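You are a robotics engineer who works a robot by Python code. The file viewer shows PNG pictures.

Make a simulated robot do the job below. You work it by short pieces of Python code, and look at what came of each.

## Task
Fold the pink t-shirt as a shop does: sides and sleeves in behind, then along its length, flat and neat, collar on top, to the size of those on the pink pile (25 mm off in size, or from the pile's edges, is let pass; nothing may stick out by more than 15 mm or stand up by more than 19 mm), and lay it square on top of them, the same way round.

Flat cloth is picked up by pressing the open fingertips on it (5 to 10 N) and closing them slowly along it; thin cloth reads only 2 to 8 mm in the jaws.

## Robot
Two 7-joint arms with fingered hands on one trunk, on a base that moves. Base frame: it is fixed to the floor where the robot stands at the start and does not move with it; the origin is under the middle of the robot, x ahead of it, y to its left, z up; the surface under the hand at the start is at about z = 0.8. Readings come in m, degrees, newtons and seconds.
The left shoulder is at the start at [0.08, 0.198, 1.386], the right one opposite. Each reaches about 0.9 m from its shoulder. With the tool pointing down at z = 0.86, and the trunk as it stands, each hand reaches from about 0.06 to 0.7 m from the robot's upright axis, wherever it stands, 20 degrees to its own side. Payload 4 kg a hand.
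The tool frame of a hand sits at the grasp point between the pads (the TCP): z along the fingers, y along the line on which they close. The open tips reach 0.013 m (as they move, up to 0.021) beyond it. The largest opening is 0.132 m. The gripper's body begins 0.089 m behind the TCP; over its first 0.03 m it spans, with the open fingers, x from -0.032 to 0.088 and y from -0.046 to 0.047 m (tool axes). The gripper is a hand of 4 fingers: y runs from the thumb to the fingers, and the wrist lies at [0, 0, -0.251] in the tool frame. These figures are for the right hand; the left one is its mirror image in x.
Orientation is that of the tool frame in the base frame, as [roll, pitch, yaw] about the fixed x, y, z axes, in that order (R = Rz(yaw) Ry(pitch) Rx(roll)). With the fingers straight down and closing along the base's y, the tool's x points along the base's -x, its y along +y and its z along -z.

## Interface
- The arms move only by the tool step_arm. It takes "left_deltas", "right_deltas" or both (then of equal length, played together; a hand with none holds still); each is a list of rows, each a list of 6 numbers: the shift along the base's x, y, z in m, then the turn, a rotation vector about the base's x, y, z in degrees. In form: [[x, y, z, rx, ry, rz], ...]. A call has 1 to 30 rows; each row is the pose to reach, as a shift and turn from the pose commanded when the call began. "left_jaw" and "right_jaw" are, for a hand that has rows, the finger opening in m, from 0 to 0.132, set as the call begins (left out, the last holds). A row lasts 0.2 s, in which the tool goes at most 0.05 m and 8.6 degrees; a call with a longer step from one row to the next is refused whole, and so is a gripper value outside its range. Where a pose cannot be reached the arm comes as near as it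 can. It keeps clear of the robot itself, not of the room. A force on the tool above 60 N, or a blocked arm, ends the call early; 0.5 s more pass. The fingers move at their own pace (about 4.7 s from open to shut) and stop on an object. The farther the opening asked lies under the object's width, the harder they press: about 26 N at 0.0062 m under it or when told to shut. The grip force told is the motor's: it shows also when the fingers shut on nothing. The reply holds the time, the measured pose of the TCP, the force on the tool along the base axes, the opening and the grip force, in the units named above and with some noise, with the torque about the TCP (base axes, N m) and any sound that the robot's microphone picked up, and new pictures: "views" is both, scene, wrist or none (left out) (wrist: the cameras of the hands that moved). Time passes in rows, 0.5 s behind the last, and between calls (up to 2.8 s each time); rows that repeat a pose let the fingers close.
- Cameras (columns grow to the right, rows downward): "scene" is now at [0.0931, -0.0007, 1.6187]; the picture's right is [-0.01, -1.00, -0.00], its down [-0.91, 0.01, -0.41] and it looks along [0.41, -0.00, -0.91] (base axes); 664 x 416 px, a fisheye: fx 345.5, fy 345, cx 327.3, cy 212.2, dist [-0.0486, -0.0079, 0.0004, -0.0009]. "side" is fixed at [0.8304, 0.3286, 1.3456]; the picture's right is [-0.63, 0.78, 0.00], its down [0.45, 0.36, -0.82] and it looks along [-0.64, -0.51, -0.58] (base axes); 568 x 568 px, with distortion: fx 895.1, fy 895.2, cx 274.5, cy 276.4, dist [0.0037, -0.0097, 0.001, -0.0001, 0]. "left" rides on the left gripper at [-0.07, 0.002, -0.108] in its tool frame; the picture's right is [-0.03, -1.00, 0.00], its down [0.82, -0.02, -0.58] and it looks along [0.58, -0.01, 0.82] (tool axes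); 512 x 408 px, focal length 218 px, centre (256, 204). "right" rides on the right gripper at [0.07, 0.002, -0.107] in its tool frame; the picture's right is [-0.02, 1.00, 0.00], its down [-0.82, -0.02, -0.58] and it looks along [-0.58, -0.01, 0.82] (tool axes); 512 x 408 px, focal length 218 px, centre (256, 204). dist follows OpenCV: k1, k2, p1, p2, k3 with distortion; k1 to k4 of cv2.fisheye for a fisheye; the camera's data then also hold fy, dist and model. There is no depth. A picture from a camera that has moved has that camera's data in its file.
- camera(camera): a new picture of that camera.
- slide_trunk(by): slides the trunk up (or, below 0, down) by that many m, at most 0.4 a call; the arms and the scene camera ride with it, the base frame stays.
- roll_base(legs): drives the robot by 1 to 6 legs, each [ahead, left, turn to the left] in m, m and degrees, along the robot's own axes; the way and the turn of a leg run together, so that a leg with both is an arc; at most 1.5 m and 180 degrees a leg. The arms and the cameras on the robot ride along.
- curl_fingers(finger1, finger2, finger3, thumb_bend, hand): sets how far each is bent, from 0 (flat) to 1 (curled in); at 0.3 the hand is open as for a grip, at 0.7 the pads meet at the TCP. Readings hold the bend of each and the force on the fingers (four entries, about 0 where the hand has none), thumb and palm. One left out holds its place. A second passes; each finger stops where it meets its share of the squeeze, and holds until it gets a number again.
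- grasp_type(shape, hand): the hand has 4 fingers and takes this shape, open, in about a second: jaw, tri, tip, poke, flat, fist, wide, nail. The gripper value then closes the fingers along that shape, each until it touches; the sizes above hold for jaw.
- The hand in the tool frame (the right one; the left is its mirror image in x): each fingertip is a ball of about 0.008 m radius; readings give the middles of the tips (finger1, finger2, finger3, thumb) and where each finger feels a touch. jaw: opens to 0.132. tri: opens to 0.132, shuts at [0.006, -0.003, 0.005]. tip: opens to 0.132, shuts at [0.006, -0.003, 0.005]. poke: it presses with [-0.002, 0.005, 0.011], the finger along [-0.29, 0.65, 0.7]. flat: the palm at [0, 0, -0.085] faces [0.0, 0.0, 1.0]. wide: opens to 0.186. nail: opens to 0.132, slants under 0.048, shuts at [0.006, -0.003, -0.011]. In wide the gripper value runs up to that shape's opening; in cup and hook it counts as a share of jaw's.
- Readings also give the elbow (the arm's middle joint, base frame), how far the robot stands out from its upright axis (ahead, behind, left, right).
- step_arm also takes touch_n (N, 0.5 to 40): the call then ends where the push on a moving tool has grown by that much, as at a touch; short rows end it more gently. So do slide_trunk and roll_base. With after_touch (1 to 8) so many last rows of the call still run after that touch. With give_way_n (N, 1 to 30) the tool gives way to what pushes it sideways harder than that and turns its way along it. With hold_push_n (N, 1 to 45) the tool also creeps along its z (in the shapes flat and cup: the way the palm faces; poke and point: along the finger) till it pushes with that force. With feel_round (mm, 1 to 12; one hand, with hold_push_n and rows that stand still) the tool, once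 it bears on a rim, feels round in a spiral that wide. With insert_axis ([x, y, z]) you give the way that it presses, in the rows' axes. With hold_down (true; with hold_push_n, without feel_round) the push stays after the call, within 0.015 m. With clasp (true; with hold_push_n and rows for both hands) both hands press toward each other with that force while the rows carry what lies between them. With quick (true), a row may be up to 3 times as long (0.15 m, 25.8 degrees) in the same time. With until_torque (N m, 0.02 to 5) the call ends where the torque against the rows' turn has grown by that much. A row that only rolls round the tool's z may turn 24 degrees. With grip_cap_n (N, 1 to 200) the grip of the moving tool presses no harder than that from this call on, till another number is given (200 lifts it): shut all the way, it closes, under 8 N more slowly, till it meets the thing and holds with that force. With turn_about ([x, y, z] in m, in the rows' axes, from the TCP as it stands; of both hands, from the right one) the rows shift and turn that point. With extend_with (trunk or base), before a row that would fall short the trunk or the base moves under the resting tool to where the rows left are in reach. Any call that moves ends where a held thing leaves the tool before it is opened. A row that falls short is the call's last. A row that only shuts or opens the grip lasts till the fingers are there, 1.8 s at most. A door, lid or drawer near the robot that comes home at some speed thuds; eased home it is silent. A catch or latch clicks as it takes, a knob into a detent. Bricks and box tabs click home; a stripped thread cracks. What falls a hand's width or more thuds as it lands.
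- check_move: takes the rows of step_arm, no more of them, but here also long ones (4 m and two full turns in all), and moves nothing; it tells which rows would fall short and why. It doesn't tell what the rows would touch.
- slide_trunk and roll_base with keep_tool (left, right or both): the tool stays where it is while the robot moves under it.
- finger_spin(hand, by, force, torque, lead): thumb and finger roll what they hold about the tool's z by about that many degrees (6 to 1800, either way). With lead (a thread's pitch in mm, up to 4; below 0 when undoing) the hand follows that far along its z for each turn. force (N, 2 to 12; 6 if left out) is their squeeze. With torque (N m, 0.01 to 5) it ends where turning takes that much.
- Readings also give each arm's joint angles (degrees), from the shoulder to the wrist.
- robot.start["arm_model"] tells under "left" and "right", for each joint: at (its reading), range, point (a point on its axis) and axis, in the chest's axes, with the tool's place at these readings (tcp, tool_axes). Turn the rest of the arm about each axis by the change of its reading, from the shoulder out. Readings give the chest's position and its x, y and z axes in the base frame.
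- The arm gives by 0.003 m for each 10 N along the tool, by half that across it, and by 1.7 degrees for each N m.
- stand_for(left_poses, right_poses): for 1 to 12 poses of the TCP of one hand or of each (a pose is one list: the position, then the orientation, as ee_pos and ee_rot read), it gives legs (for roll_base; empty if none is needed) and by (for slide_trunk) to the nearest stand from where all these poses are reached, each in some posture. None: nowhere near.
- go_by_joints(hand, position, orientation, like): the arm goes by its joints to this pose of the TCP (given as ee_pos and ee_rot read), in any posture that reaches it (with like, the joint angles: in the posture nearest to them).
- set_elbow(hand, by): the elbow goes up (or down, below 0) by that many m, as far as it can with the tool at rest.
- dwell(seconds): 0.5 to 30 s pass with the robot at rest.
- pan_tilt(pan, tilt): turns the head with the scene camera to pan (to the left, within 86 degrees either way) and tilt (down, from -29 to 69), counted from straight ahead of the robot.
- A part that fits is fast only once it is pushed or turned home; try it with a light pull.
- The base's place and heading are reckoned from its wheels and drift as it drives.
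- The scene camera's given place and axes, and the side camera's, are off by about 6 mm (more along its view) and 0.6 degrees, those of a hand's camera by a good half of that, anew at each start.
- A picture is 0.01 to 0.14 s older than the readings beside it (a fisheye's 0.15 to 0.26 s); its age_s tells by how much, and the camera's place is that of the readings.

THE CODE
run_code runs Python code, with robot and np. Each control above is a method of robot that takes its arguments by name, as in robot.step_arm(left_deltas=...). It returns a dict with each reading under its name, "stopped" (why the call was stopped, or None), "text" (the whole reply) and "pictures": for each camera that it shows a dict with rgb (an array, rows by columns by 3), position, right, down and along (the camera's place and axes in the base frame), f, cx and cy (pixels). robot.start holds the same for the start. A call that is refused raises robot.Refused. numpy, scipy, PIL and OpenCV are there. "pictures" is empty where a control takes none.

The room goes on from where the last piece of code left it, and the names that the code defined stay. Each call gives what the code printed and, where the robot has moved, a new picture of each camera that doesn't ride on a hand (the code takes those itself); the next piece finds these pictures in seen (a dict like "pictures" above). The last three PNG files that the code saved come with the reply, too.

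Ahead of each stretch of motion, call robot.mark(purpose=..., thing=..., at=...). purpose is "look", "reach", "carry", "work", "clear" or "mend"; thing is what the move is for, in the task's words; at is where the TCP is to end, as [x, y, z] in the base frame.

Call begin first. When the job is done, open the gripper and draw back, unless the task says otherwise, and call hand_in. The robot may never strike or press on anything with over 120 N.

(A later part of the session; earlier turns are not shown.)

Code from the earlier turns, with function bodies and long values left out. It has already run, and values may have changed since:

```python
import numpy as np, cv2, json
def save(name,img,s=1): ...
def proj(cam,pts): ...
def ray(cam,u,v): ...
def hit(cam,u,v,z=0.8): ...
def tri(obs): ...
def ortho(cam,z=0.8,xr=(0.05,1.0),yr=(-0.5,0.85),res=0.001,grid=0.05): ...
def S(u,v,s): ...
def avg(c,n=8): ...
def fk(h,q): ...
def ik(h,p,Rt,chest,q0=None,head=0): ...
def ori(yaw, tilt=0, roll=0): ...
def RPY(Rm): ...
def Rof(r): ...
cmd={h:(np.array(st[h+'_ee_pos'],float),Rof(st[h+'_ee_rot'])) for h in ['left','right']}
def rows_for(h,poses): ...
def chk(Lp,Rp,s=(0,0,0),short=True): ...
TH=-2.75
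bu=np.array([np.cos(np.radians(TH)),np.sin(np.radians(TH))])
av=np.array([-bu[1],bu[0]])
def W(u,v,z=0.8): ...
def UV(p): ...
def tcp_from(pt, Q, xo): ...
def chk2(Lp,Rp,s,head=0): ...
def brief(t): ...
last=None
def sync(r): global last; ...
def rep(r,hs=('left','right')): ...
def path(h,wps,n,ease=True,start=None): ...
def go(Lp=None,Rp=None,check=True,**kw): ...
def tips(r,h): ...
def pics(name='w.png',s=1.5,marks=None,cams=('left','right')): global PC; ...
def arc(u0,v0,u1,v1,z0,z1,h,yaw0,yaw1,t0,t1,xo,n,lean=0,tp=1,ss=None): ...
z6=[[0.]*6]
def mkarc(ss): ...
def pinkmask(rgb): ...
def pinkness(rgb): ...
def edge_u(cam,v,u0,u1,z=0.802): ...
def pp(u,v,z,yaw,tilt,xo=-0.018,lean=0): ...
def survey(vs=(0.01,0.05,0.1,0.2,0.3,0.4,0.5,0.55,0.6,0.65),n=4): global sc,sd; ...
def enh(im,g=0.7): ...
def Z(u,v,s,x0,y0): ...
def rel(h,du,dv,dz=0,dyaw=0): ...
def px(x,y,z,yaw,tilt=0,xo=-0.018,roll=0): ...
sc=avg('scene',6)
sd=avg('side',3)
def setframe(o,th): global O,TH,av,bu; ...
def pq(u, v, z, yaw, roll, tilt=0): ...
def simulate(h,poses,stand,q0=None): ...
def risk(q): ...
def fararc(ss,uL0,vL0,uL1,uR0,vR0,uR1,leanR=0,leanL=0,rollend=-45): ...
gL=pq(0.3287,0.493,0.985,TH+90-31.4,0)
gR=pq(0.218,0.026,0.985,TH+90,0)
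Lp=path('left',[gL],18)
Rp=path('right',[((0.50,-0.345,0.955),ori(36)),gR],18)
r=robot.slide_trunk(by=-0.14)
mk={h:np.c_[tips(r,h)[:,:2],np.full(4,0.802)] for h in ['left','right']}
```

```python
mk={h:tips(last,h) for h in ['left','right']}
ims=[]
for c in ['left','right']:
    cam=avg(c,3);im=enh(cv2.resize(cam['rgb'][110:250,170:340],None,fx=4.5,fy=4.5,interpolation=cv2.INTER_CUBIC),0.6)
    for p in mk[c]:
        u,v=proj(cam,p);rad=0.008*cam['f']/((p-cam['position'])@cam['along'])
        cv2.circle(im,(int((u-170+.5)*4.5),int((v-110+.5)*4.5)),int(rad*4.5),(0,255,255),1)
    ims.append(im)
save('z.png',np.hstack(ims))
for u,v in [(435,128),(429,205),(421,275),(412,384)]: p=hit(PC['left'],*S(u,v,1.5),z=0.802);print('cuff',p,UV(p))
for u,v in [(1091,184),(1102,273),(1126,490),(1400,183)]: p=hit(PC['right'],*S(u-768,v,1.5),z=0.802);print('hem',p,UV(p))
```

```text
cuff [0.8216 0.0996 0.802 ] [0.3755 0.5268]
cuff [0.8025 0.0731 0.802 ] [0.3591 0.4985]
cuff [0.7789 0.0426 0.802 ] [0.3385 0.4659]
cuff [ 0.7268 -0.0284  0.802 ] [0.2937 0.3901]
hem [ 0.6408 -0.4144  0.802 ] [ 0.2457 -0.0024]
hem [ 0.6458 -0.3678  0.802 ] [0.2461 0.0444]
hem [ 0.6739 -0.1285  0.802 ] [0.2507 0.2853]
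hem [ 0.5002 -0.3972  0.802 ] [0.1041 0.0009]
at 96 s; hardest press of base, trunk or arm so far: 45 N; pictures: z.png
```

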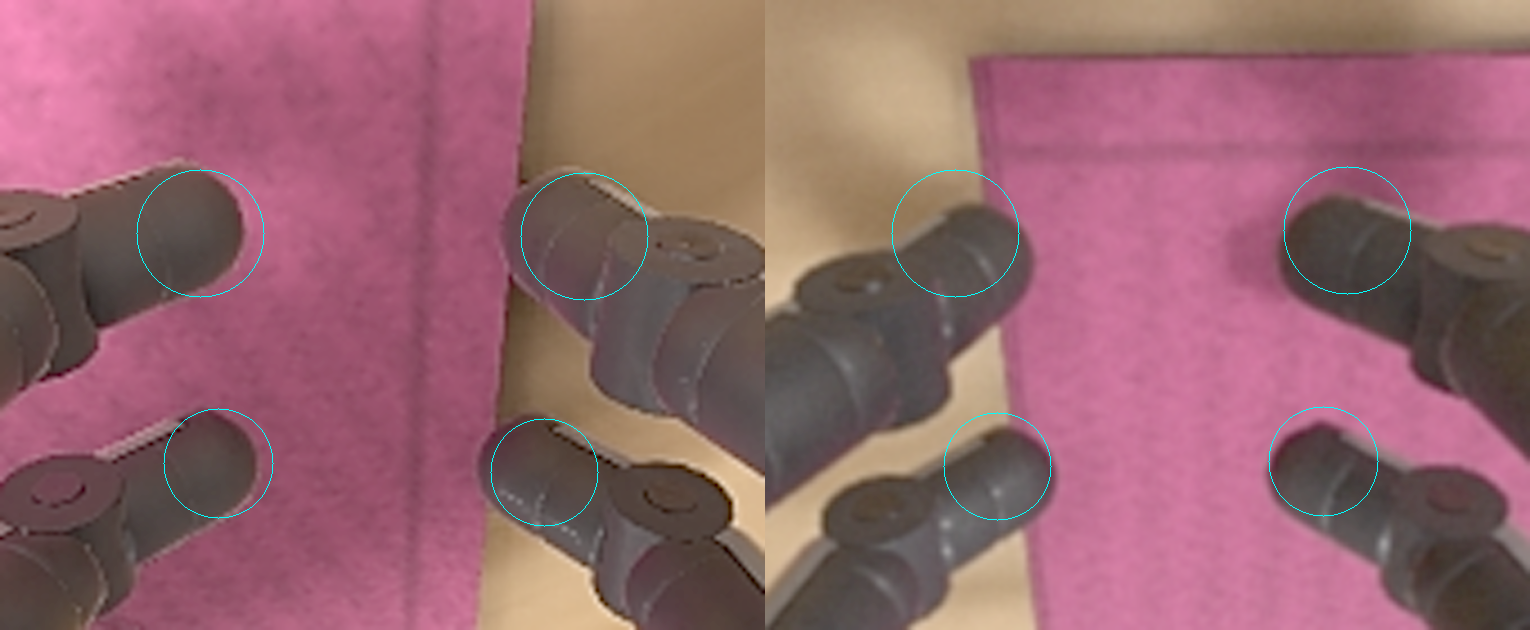

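```python
def pinch(hs,w0,push=8,shift=None,n_press=5):
    kw={h+'_deltas':z6*n_press for h in hs}
    r=robot.step_arm(hold_push_n=7,**kw);sync(r);rep(r,hs)
    for h in hs: print(h,'tips z',tips(r,h)[:,2])
    nc=max(int(round(w0/0.0062)),1);N=nc+4
    kw={}
    for h in hs:
        s=np.zeros(3) if shift is None else np.array(shift[h])
        kw[h+'_deltas']=[list(map(float,np.r_[s*min((i+1)/nc,1),0,0,0])) for i in range(N)];kw[h+'_jaw']=0
    r=robot.step_arm(hold_push_n=push,**kw);sync(r);rep(r,hs)
    for h in hs:
        t=tips(r,h);print(h,'gaps',np.linalg.norm(t[0]-t[3]),np.linalg.norm(t[1]-t[2]),'centre',t.mean(0),UV(t.mean(0)))
    return r
yL=cmd['left'][1][:,1].copy();yL[2]=0;yR=cmd['right'][1][:,1].copy();yR[2]=0
pL=cmd['left'][0]+0.0045*yL;pL[2]=0.8185;pR=cmd['right'][0]+0.0007*yR;pR[2]=0.8185
robot.mark(purpose='reach',thing='far cuff and far hem corner of the pink t-shirt',at=pL.tolist())
r=go(path('left',[(pL,gL[1])],5),path('right',[(pR,gR[1])],5))
robot.mark(purpose='work',thing='pinch up the far cuff and far hem corner of the pink t-shirt',at=(pL+0.013*yL).tolist())
r=pinch(['left','right'],0.032,shift={'left':0.0135*yL,'right':0.0135*yR})
pics(s=2)
```

```text
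t 98.3 stopped None base [0.039, -0.0686, -7.0] chest [0.0447, -0.0725, 1.2365]
  left [0.7709, 0.0736, 0.8176] [179.8, -0.2, -126.8] F [0.8, 1.6, 1.0] w 0.0315 g 0.1 ff [0.0, 0.0, 0.0, 0.1, 0.0, 0.0] q [3.5, 73.2, -9.3, 18.8, 149.5, 99.5, -63.8]
  right [0.615, -0.3832, 0.8187] [179.9, 0.1, -95.2] F [-1.8, 0.1, -0.2] w 0.0305 g 0.0 ff [0.0, 0.1, 0.0, 0.0, 0.1, 0.0] q [4.4, 17.0, 56.0, 25.8, 137.8, 122.4, -48.6]
t 99.8 stopped None base [0.039, -0.0686, -7.0] chest [0.0424, -0.0719, 1.2366]
  left [0.7694, 0.0733, 0.8156] [-179.9, -0.1, -126.8] F [0.5, 2.6, 5.1] w 0.032 g 0.0 ff [0.0, 0.1, 0.0, 0.0, 0.0, 0.0] q [3.4, 74.1, -11.0, 18.8, 150.1, 98.3, -63.1]
  right [0.6153, -0.383, 0.816] [179.9, 0.0, -95.2] F [-4.1, -1.7, 7.8] w 0.0315 g 0.0 ff [0.0, 0.0, 0.0, 0.0, 0.1, 0.1] q [4.4, 17.8, 54.7, 25.7, 138.2, 121.6, -48.1]
left tips z [0.8103 0.8103 0.8108 0.8104]
right tips z [0.8107 0.8107 0.8118 0.8113]
t 102.1 stopped None base [0.039, -0.0686, -7.0] chest [0.0422, -0.0722, 1.2365]
  left [0.7578, 0.082, 0.816] [-179.7, 0.0, -126.8] F [0.7, 0.8, 6.4] w 0.0 g 25.6 ff [0.0, 0.0, 0.1, 0.0, 0.0, 0.1] q [4.2, 57.4, 3.6, 30.6, 143.9, 111.3, -70.0]
  right [0.6027, -0.3817, 0.8162] [-179.8, 0.2, -95.2] F [-0.7, -0.5, 8.4] w 0.0 g 26.0 ff [0.1, 0.0, 0.0, 0.0, 0.0, 0.1] q [4.6, 13.1, 58.5, 27.9, 137.5, 123.1, -49.2]
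left gaps 0.016100310556011084 0.016714664220378414 centre [0.7598 0.0808 0.8101] [0.3158 0.502 ]
right gaps 0.015654072952429973 0.01596433525080211 centre [ 0.6014 -0.3814  0.8104] [0.2033 0.0266]
at 102 s; hardest press of base, trunk or arm so far: 45 N; pictures: scene, side
```

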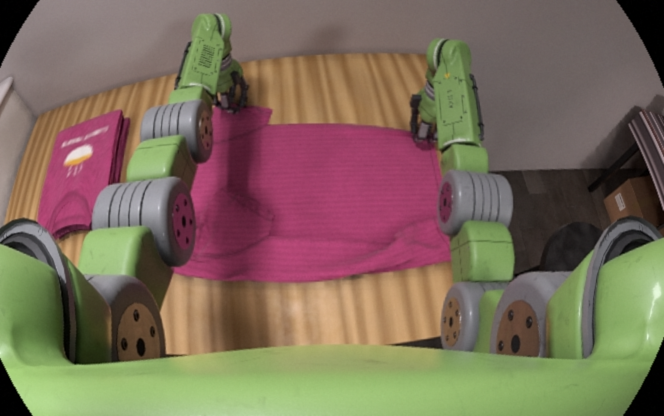

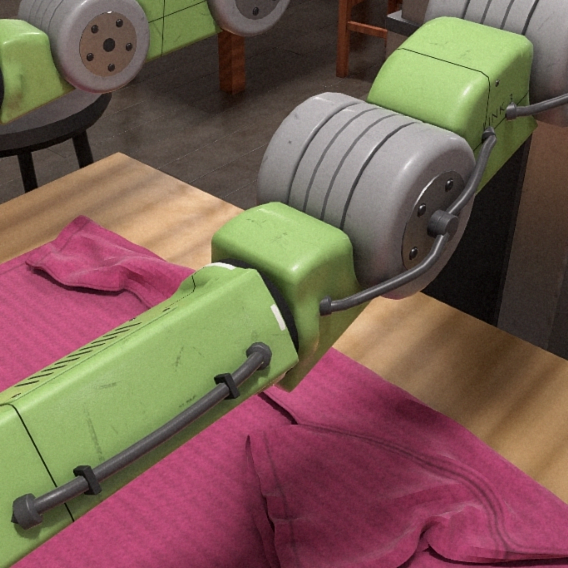

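```python
def zoom(name='z.png',box=(90,290,130,380),s=3,n=2,g=0.7,cams=('left','right')):
    global PC
    PC={c:avg(c,n) for c in cams}
    save(name,np.hstack([enh(cv2.resize(PC[c]['rgb'][box[0]:box[1],box[2]:box[3]],None,fx=s,fy=s,interpolation=cv2.INTER_CUBIC),g) for c in cams]))
zoom(box=(50,330,130,380))
```

```text
at 102 s; hardest press of base, trunk or arm so far: 45 N; pictures: z.png
```

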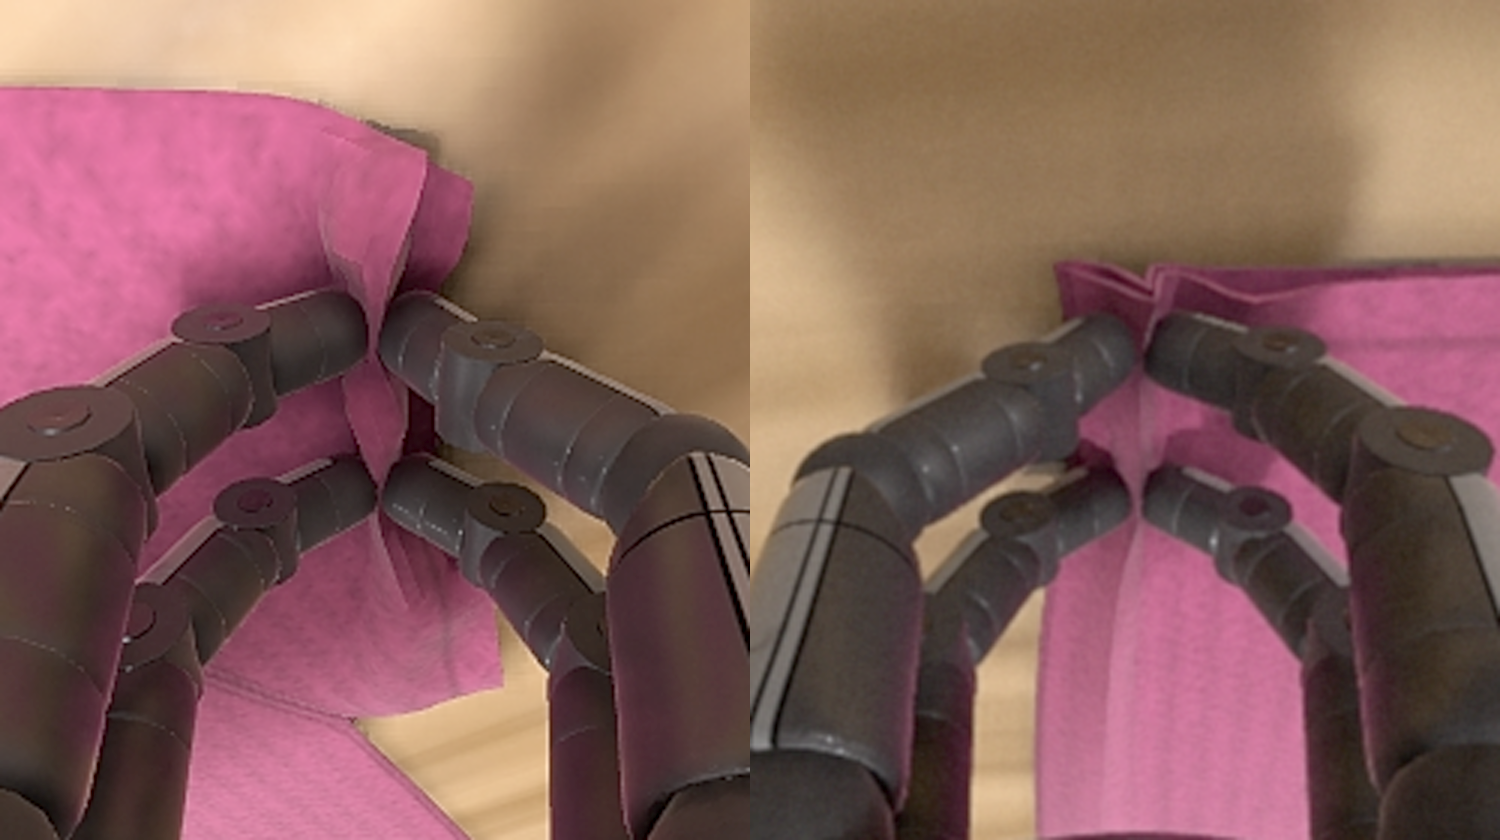

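```python
for h in ['left','right']:
    cmd[h]=(cmd[h][0]-np.array([0,0,0.0003*last[h+'_force'][2]]),cmd[h][1])
def fararc(ss,uL0,vL0,uL1,uR0,vR0,uR1,leanR=12,rollend=-45):
    Lp=[];Rp=[]
    for s in ss:
        a=np.pi*s;k=(1-np.cos(a))/2
        Lp.append(pq(uL0+(uL1-uL0)*k,vL0-0.004*k,0.810+0.038*k+0.135*np.sin(a),TH+90-31.4+62.8*s,rollend*s))
        Rp.append(pq(uR0+(uR1-uR0)*k,vR0,0.810+0.027*k+0.045*np.sin(a),TH+90,rollend*s,leanR*s))
    return Lp,Rp
La,Ra=fararc(np.arange(1,25)/24,0.3158,0.502,-0.026,0.2033,0.0266,0.072,13)
for h,PP in [('left',La),('right',Ra)]:
    o=simulate(h,PP[1::2],(0.043,-0.072,-7.1,-0.15));print(h,max(e for q,e,a in o),np.round([risk(q)*1000 for q,e,a in o]))
robot.mark(purpose='work',thing='fold the far side and sleeve of the pink t-shirt in',at=La[-1][0].tolist())
r=go(La,Ra)
pics()
def survey(vs=(0.01,0.05,0.1,0.2,0.3,0.4,0.5,0.55,0.6,0.65),n=4,z=0.806):
    global sc,sd
    sc=avg('scene',n);sd=avg('side',1)
    for v in vs: print(v,'near %.4f (side cam %.4f) | far %.4f'%(edge_u(sc,v,-0.2,0,z),edge_u(sd,v,-0.2,0,z),edge_u(sc,v,0.26,0.05,z)))
    save('o_scene.png',ortho(sc,z=z,xr=(0.15,0.8),yr=(-0.5,0.4),res=0.0007))
survey()
```

```text
left 0.00016291674017934128 [  0.   0.   0.   0.   0.   3.   5.   2.  -5. -18. -38. -53.]
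right 3.572315160984811e-05 [0. 0. 1. 3. 4. 4. 5. 5. 5. 5. 5. 6.]
t 107.4 stopped None base [0.039, -0.0686, -7.0] chest [0.0404, -0.0717, 1.2418]
  left [0.4132, 0.1081, 0.8496] [-135.4, -0.1, -64.1] F [-0.6, 0.4, 1.5] w 0.0 g 25.6 ff [0.0, 0.0, 0.0, 0.0, 0.0, 0.1] q [-29.9, -37.5, 6.5, 143.4, 107.1, 107.3, 21.3]
  right [0.4652, -0.3663, 0.8382] [-135.1, -12.8, -95.7] F [-1.8, 0.8, -0.9] w 0.0 g 25.6 ff [0.1, 0.0, 0.1, 0.1, 0.0, 0.0] q [2.0, -55.7, 54.8, 103.9, 153.7, 67.2, -25.6]
0.01 near nan (side cam -0.1178) | far 0.1337
0.05 near -0.1188 (side cam -0.1203) | far 0.1347
0.1 near -0.1248 (side cam -0.1238) | far 0.1362
0.2 near -0.1303 (side cam -0.1434) | far 0.1342
0.3 near -0.1429 (side cam -0.1404) | far 0.1297
0.4 near -0.1003 (side cam -0.0977) | far 0.1292
0.5 near nan (side cam -0.1378) | far 0.1292
0.55 near -0.1323 (side cam -0.1308) | far 0.1277
0.6 near -0.1253 (side cam -0.1108) | far 0.1207
0.65 near -0.1163 (side cam nan) | far 0.1101
at 108 s; hardest press of base, trunk or arm so far: 45 N; pictures: scene, side, w.png, o_scene.png
```

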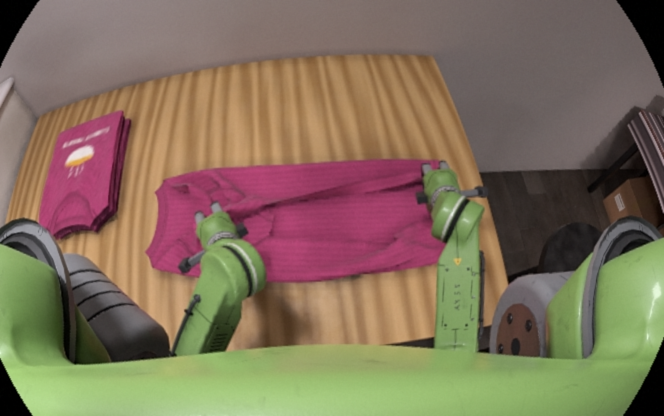

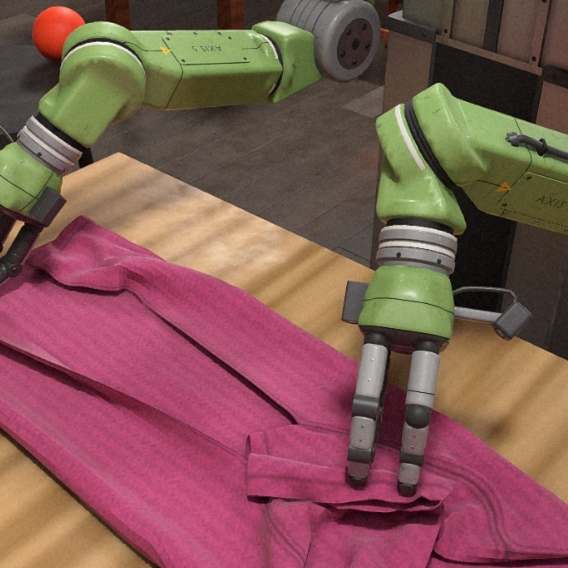

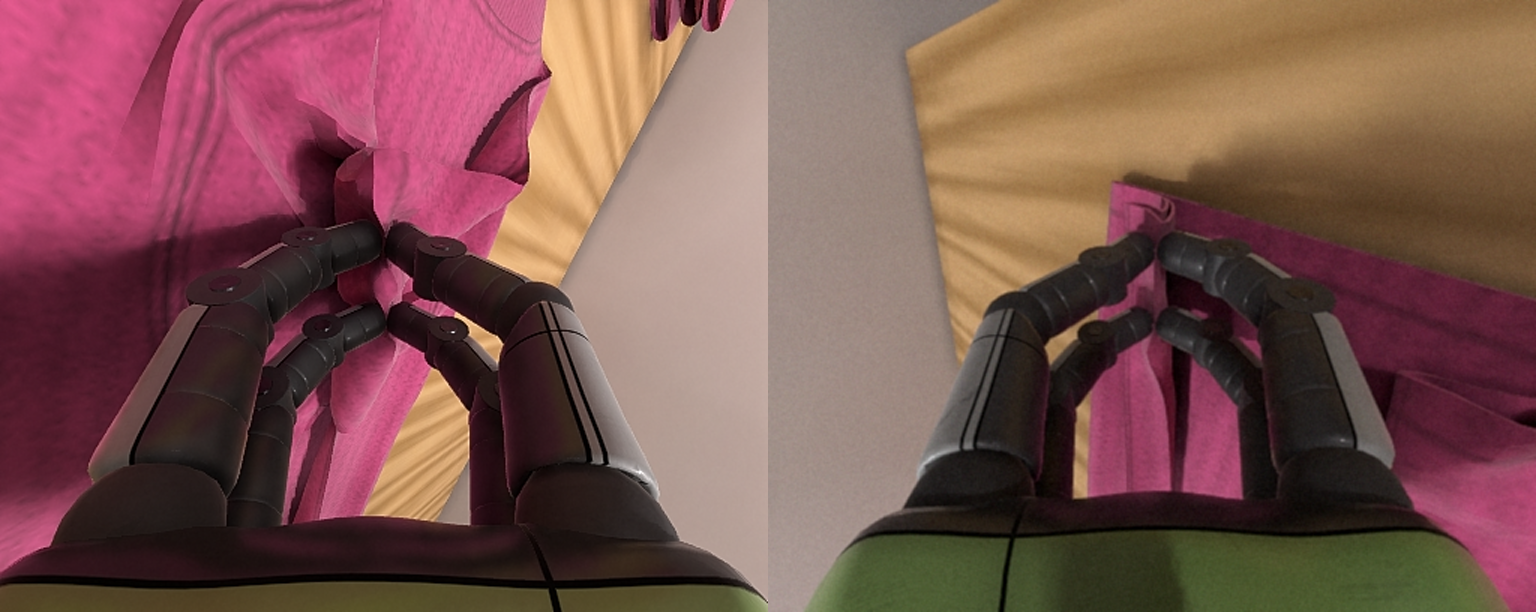

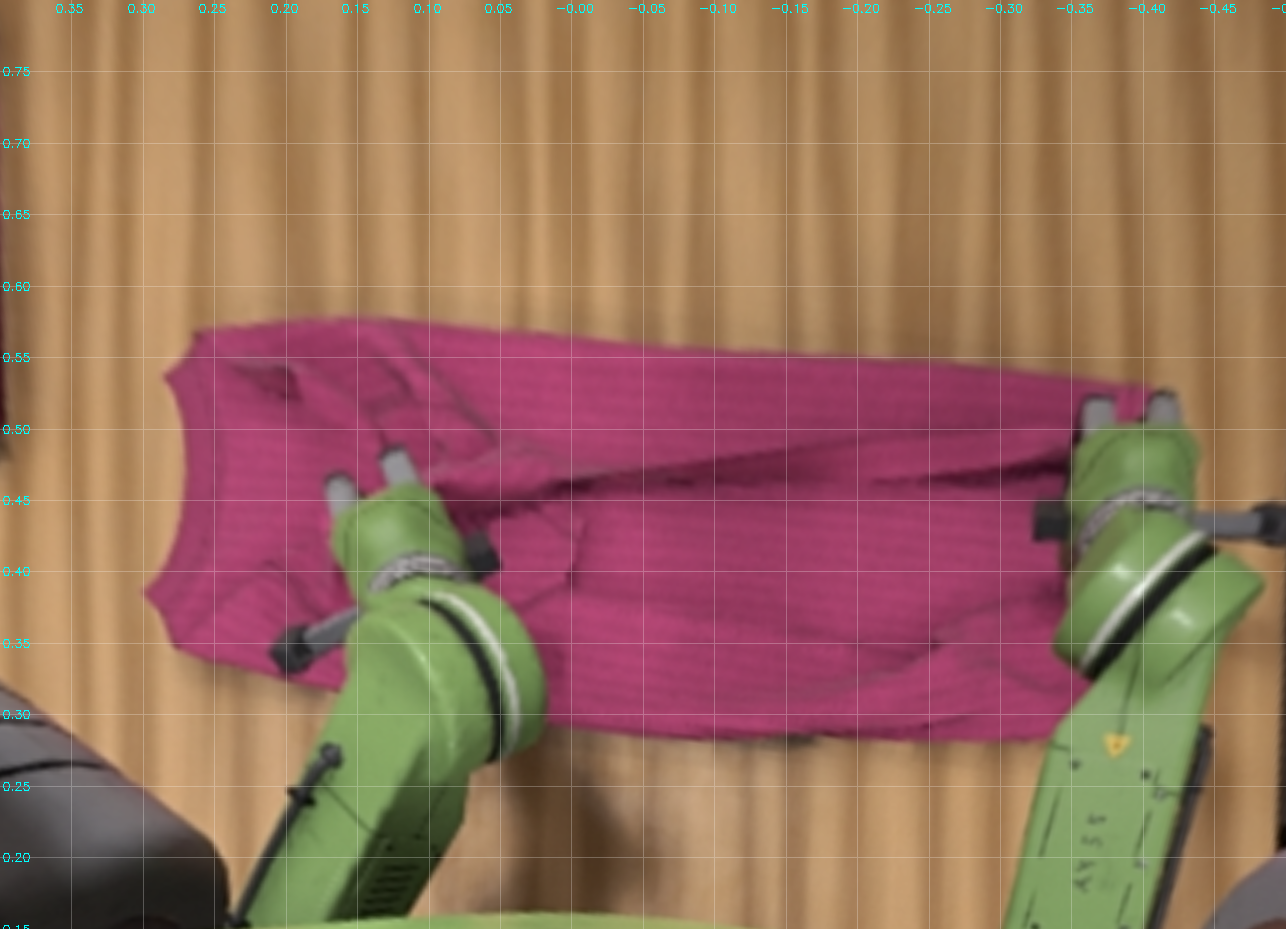

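```python
dL=cmd['left'][1][:,2]*-1;dL[2]=0;dL/=np.linalg.norm(dL)
Lp=path('left',[(cmd['left'][0]+0.004*dL,cmd['left'][1])],7)
Rp=path('right',[(cmd['right'][0]+np.r_[-0.004*bu,0],cmd['right'][1])],7)
robot.mark(purpose='clear',thing='far side of the pink t-shirt',at=Lp[-1][0].tolist())
r=go(Lp,Rp,left_jaw=0.034,right_jaw=0.034)
zoom(box=(50,380,130,380))
sd=avg('side',2)
save('z2.png',enh(cv2.resize(sd['rgb'][200:],None,fx=2.5,fy=2.5,interpolation=cv2.INTER_CUBIC),0.9))
```

```text
t 110.2 stopped None base [0.039, -0.0686, -7.0] chest [0.0403, -0.0718, 1.2445]
  left [0.4101, 0.107, 0.8493] [-135.5, -0.1, -64.1] F [0.6, 2.2, 1.1] w 0.0355 g 0.1 ff [0.1, 0.1, 0.0, 0.1, 0.0, 0.1] q [-30.9, -42.0, 13.0, 139.5, 107.3, 106.3, 23.7]
  right [0.4617, -0.3668, 0.8383] [-135.3, -12.9, -95.7] F [-1.1, -1.4, -1.9] w 0.0355 g 0.1 ff [0.0, 0.0, 0.1, 0.0, 0.0, 0.1] q [2.2, -50.5, 46.1, 109.6, 153.1, 70.1, -27.2]
at 110 s; hardest press of base, trunk or arm so far: 45 N; pictures: scene, side, z.png, z2.png
```

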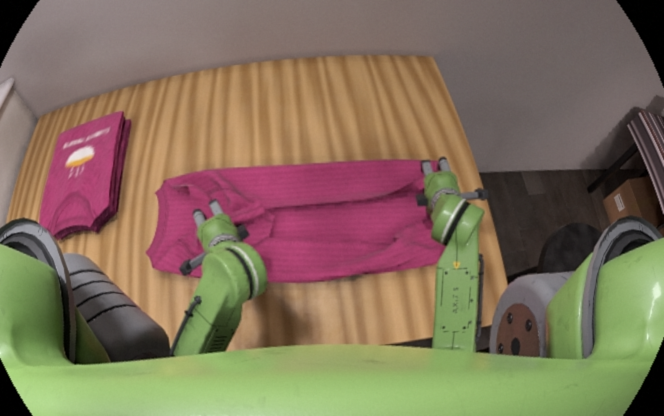

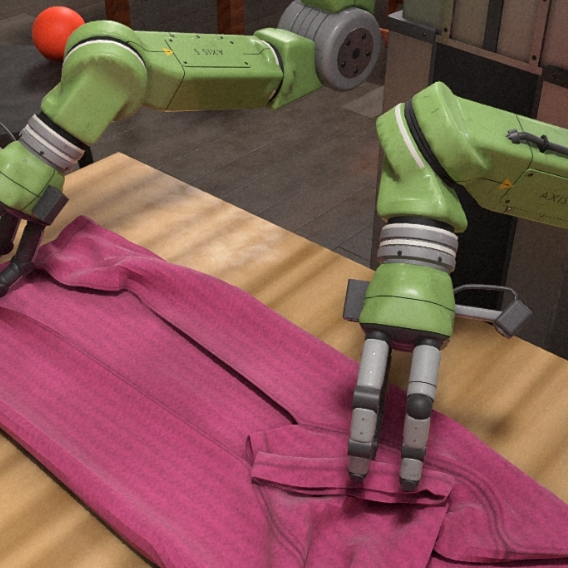

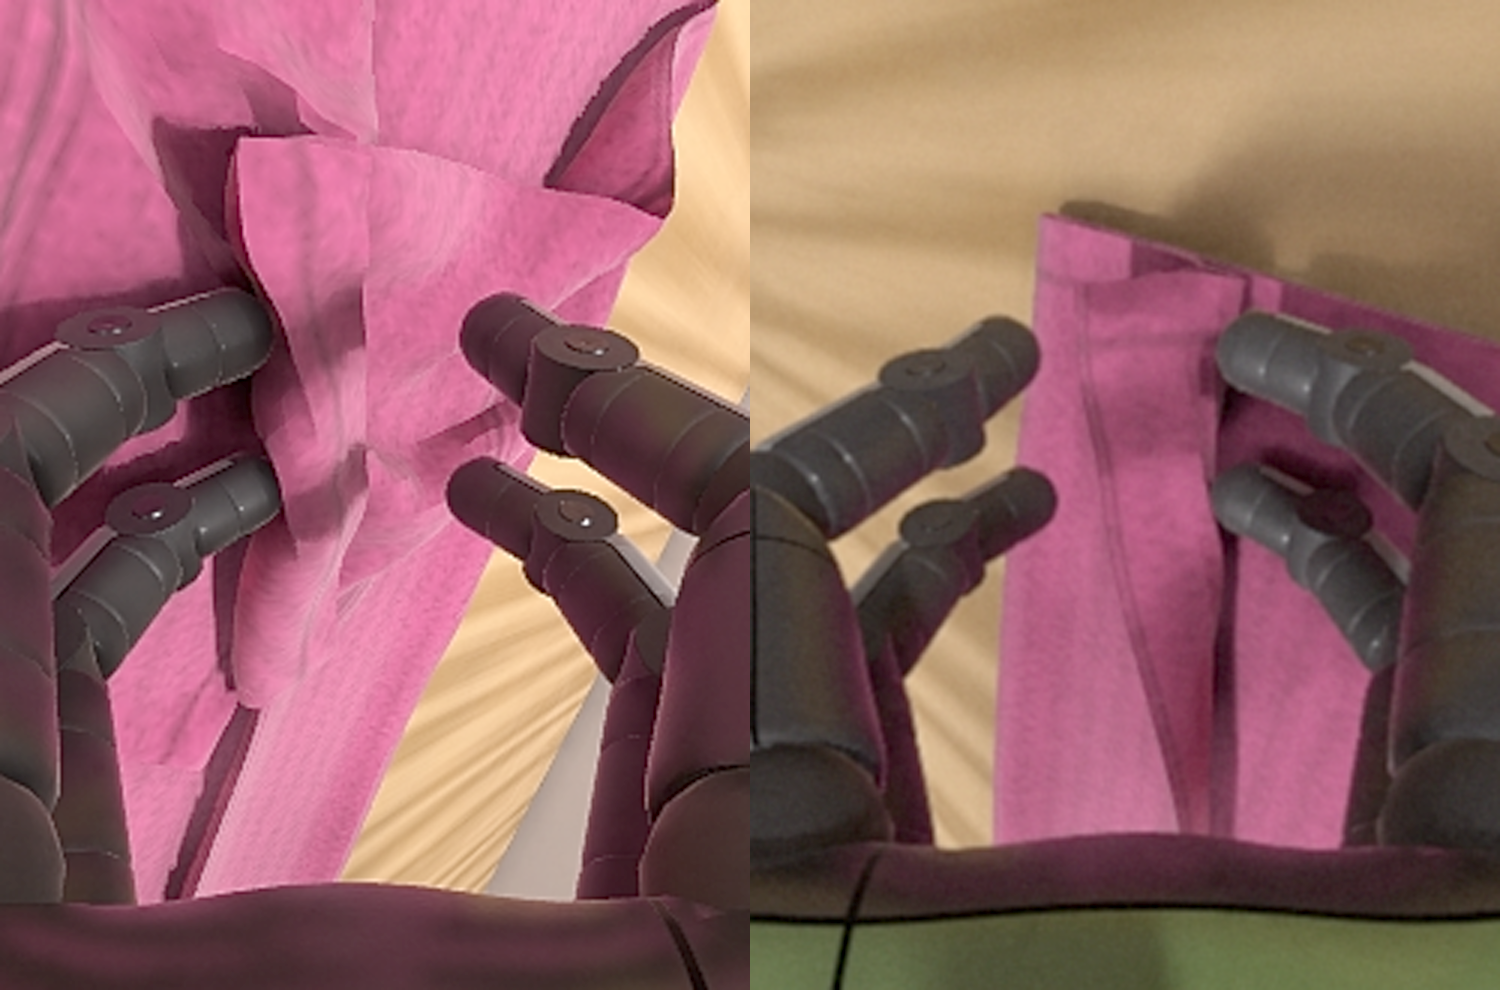

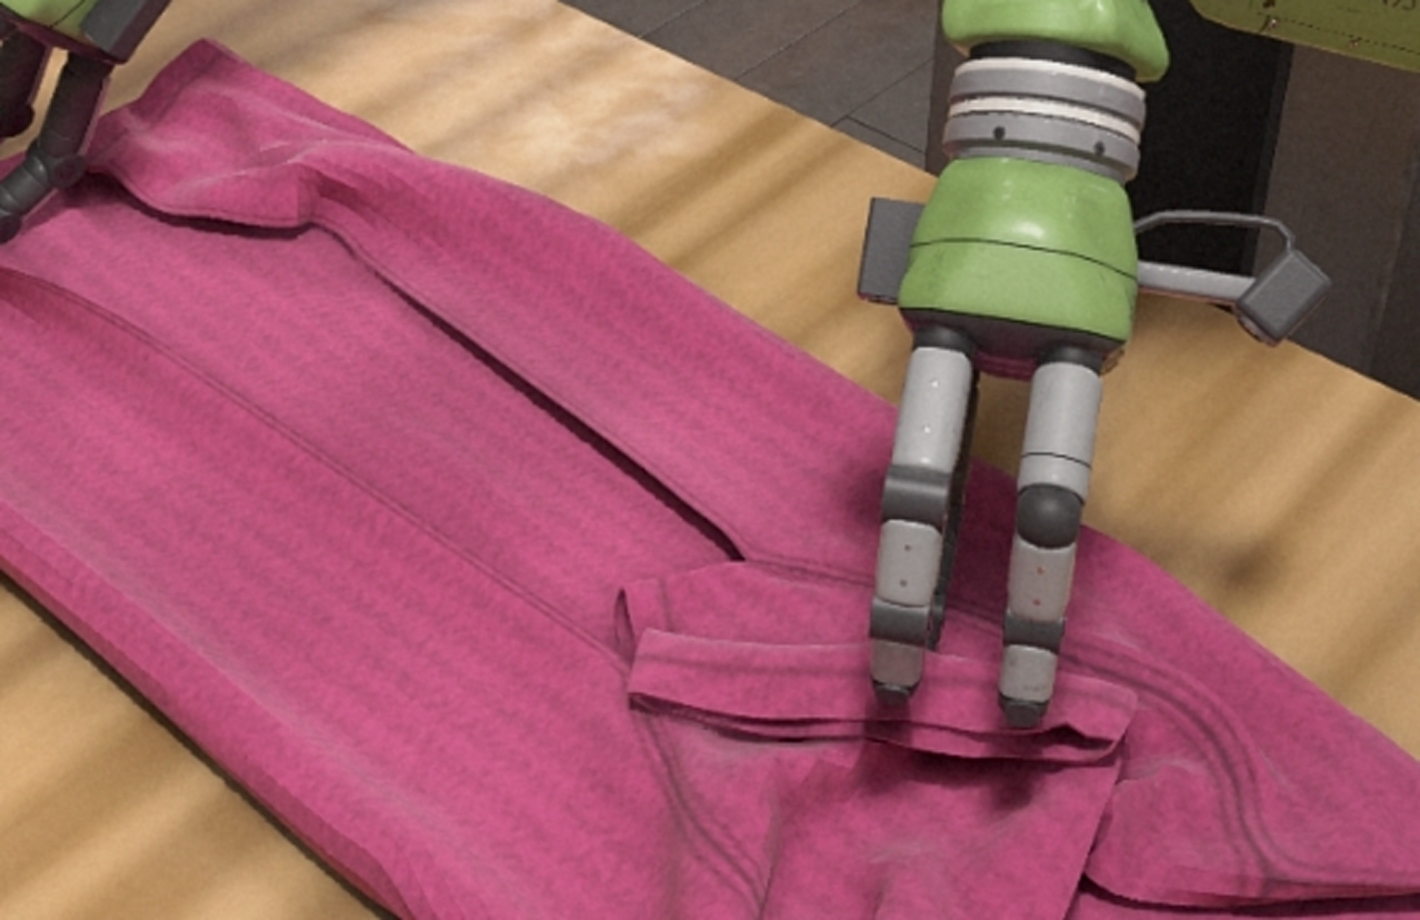

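```python
Lp=path('left',[(cmd['left'][0]+0.022*dL+[0,0,0.004],cmd['left'][1])],3)
Rp=path('right',[(cmd['right'][0]+np.r_[-0.02*bu+0.005*av,0.004],cmd['right'][1])],3)
robot.mark(purpose='clear',thing='far side of the pink t-shirt',at=(Lp[-1][0]+[0,0,0.14]).tolist())
r=go(Lp,Rp)
r=robot.slide_trunk(by=0.14);sync(r);rep(r)
sd=avg('side',3);sc=avg('scene',6);L=avg('left',2);R=avg('right',4)
save('z2.png',enh(cv2.resize(sd['rgb'][200:],None,fx=2.5,fy=2.5,interpolation=cv2.INTER_CUBIC),0.9))
save('o_scene.png',ortho(sc,z=0.806,xr=(0.15,0.8),yr=(-0.5,0.4),res=0.0007))
pics()
```

```text
t 111.3 stopped None base [0.039, -0.0686, -7.0] chest [0.0402, -0.0717, 1.2454]
  left [0.3908, 0.0973, 0.8526] [-135.4, -0.1, -64.1] F [-0.3, 1.6, 0.9] w 0.0355 g 0.1 ff [0.0, 0.0, 0.0, 0.1, 0.0, 0.1] q [-39.7, -45.3, 15.7, 139.2, 101.0, 112.8, 27.3]
  right [0.4429, -0.3599, 0.842] [-135.3, -12.9, -95.7] F [-1.8, -1.4, -0.2] w 0.0355 g 0.2 ff [0.0, 0.1, 0.0, 0.0, 0.1, 0.0] q [1.0, -50.8, 40.1, 116.5, 151.9, 71.1, -26.4]
t 113.6 stopped None base [0.039, -0.0686, -7.0] chest [0.0402, -0.0717, 1.3819]
  left [0.3908, 0.0978, 0.9929] [-135.5, -0.1, -64.1] F [-0.1, 2.1, 0.0] w 0.0355 g 0.0 ff [0.0, 0.0, 0.0, 0.0, 0.0, 0.0] q [-39.6, -47.9, 20.0, 137.4, 101.0, 112.8, 27.2]
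  right [0.4431, -0.3595, 0.9807] [-135.4, -12.9, -95.7] F [-1.2, -0.4, 0.1] w 0.0355 g 0.0 ff [0.0, 0.1, 0.0, 0.0, 0.0, 0.0] q [0.9, -51.9, 42.0, 115.7, 151.8, 71.1, -26.2]
at 114 s; hardest press of base, trunk or arm so far: 45 N; pictures: scene, side, z2.png, o_scene.png, w.png
```

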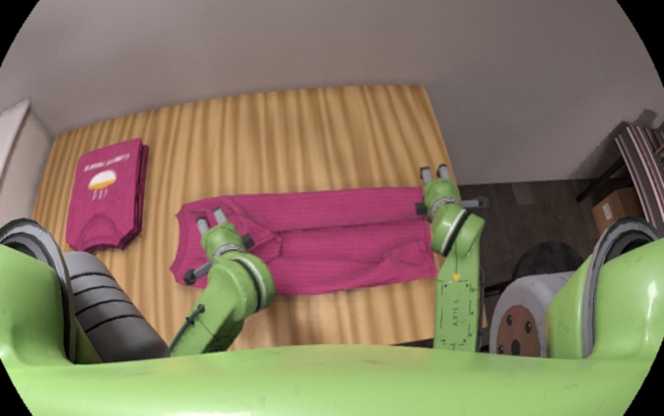

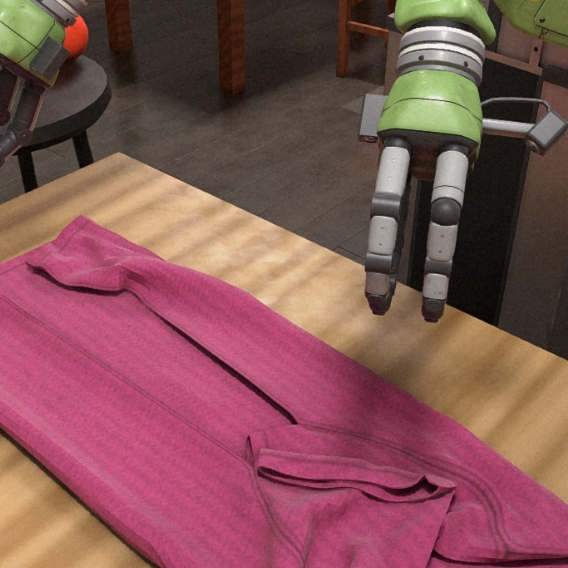

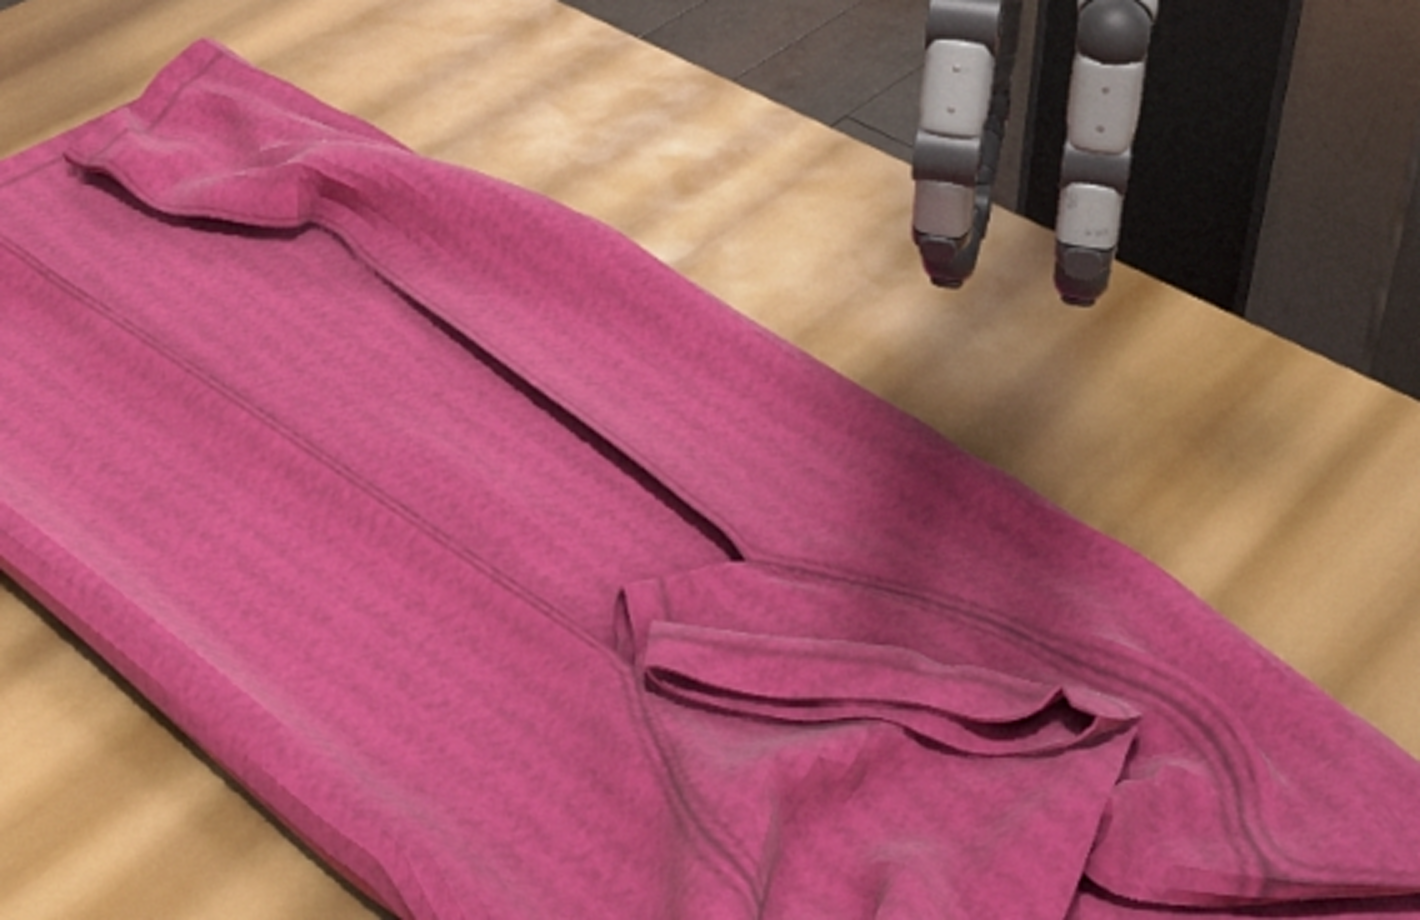

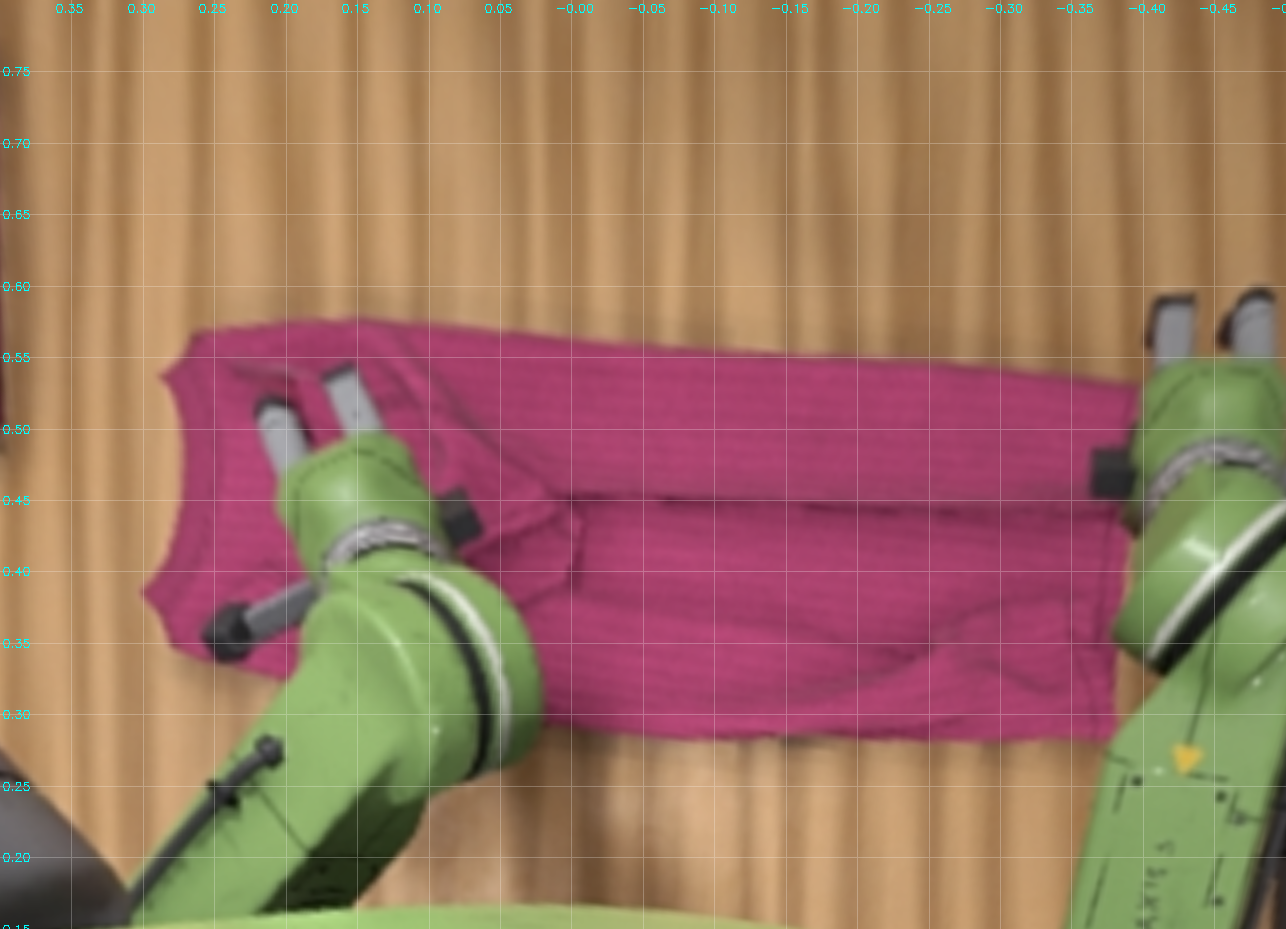

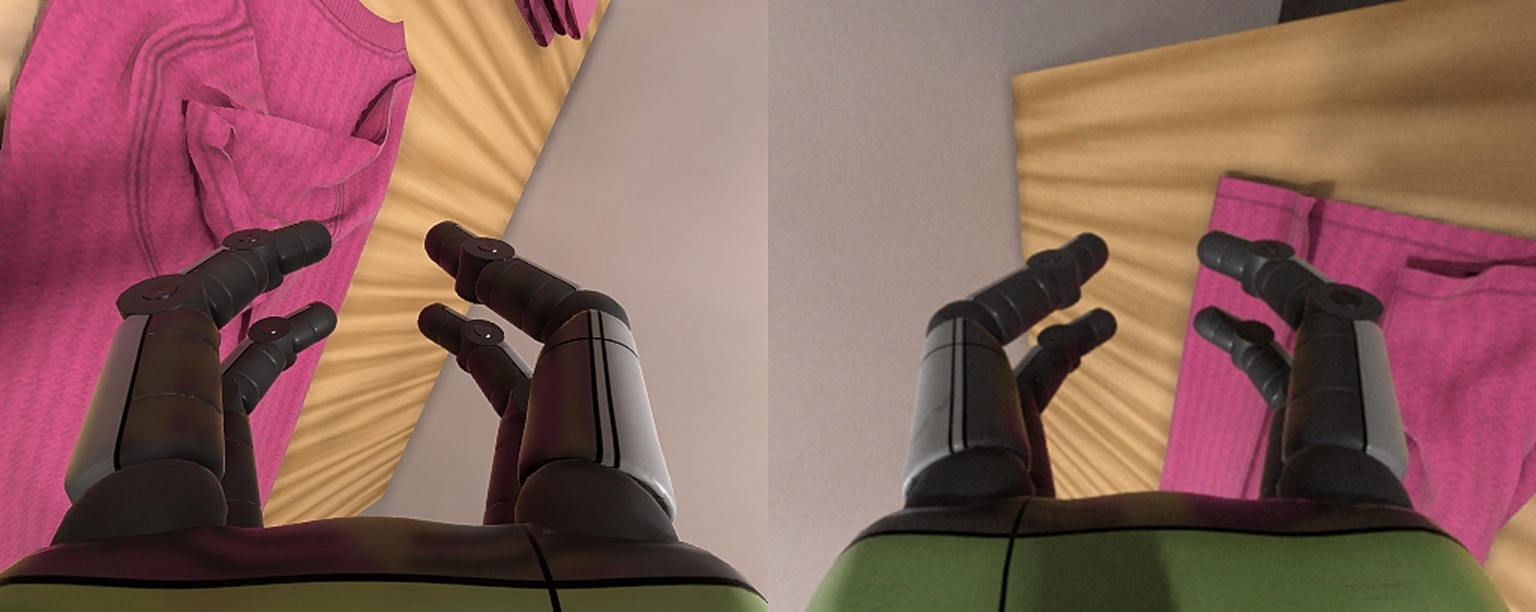

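```python
Lprev=dict(L);Lprev['position']=L['position']+np.array([0.4101,0.107,0.8493])-np.array(last['left_ee_pos'])
for n,a,b in [('far shoulder peak',Z(672,215,3,130,50),S(382,146,1.5)),('far fold top end',Z(714,5,3,130,50),S(414,72,1.5))]:
    p,e=tri([(Lprev,*a),(L,*b)]);print(n,p,UV(p),np.round(e,4))
for n,a,b in [('lip peak',Z(1062,690,2.5,0,200),S(231,127,1.5)),('cuff tip',Z(1141,715,2.5,0,200),S(188,101,1.5))]:
    p,e=tri([(sd,*a),(L,*b)]);print(n,p,UV(p),np.round(e,4))
p,e=tri([(sd,*Z(66,156,2.5,0,200)),(R,*S(1406-768,267,1.5))]);print('near hem flap corner',p,UV(p),e)
for n,a,z in [('hump',(300,165),0.825),('near pucker',(1150,765),0.82),('lip low',(652,622),0.82),('lip mid',(880,650),0.82),('sleeve hump',(830,745),0.82)]:
    p=hit(sd,*Z(*a,2.5,0,200),z=z);print(n,p,UV(p))
save('z.png',enh(cv2.resize(L['rgb'][0:200,40:330],None,fx=5,fy=5,interpolation=cv2.INTER_CUBIC),0.9))
save('z3.png',enh(cv2.resize(R['rgb'][100:340,270:512],None,fx=4.5,fy=4.5,interpolation=cv2.INTER_CUBIC),0.8))
```

```text
far shoulder peak [0.5086 0.1776 0.8466] [0.0564 0.5739] [0.001 0.001]
far fold top end [0.5544 0.2571 0.8112] [0.0942 0.6574] [0.0008 0.0008]
lip peak [0.3938 0.1332 0.8337] [-0.0536  0.5185] [0.0097 0.0097]
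cuff tip [0.3722 0.144  0.8142] [-0.0761  0.5271] [0.0038 0.0038]
near hem flap corner [ 0.386  -0.3598  0.8177] [-0.0131  0.027 ] [0.004245375250804976, 0.0042453752508049255]
hump [ 0.3395 -0.2722  0.825 ] [-0.068   0.1097]
near pucker [0.3939 0.1543 0.82  ] [-0.0555  0.5395]
lip low [0.4425 0.0011 0.82  ] [0.0078 0.3917]
lip mid [0.4065 0.0649 0.82  ] [-0.0342  0.4517]
sleeve hump [0.4478 0.0753 0.82  ] [0.0058 0.4661]
at 114 s; hardest press of base, trunk or arm so far: 45 N; pictures: z.png, z3.png
```

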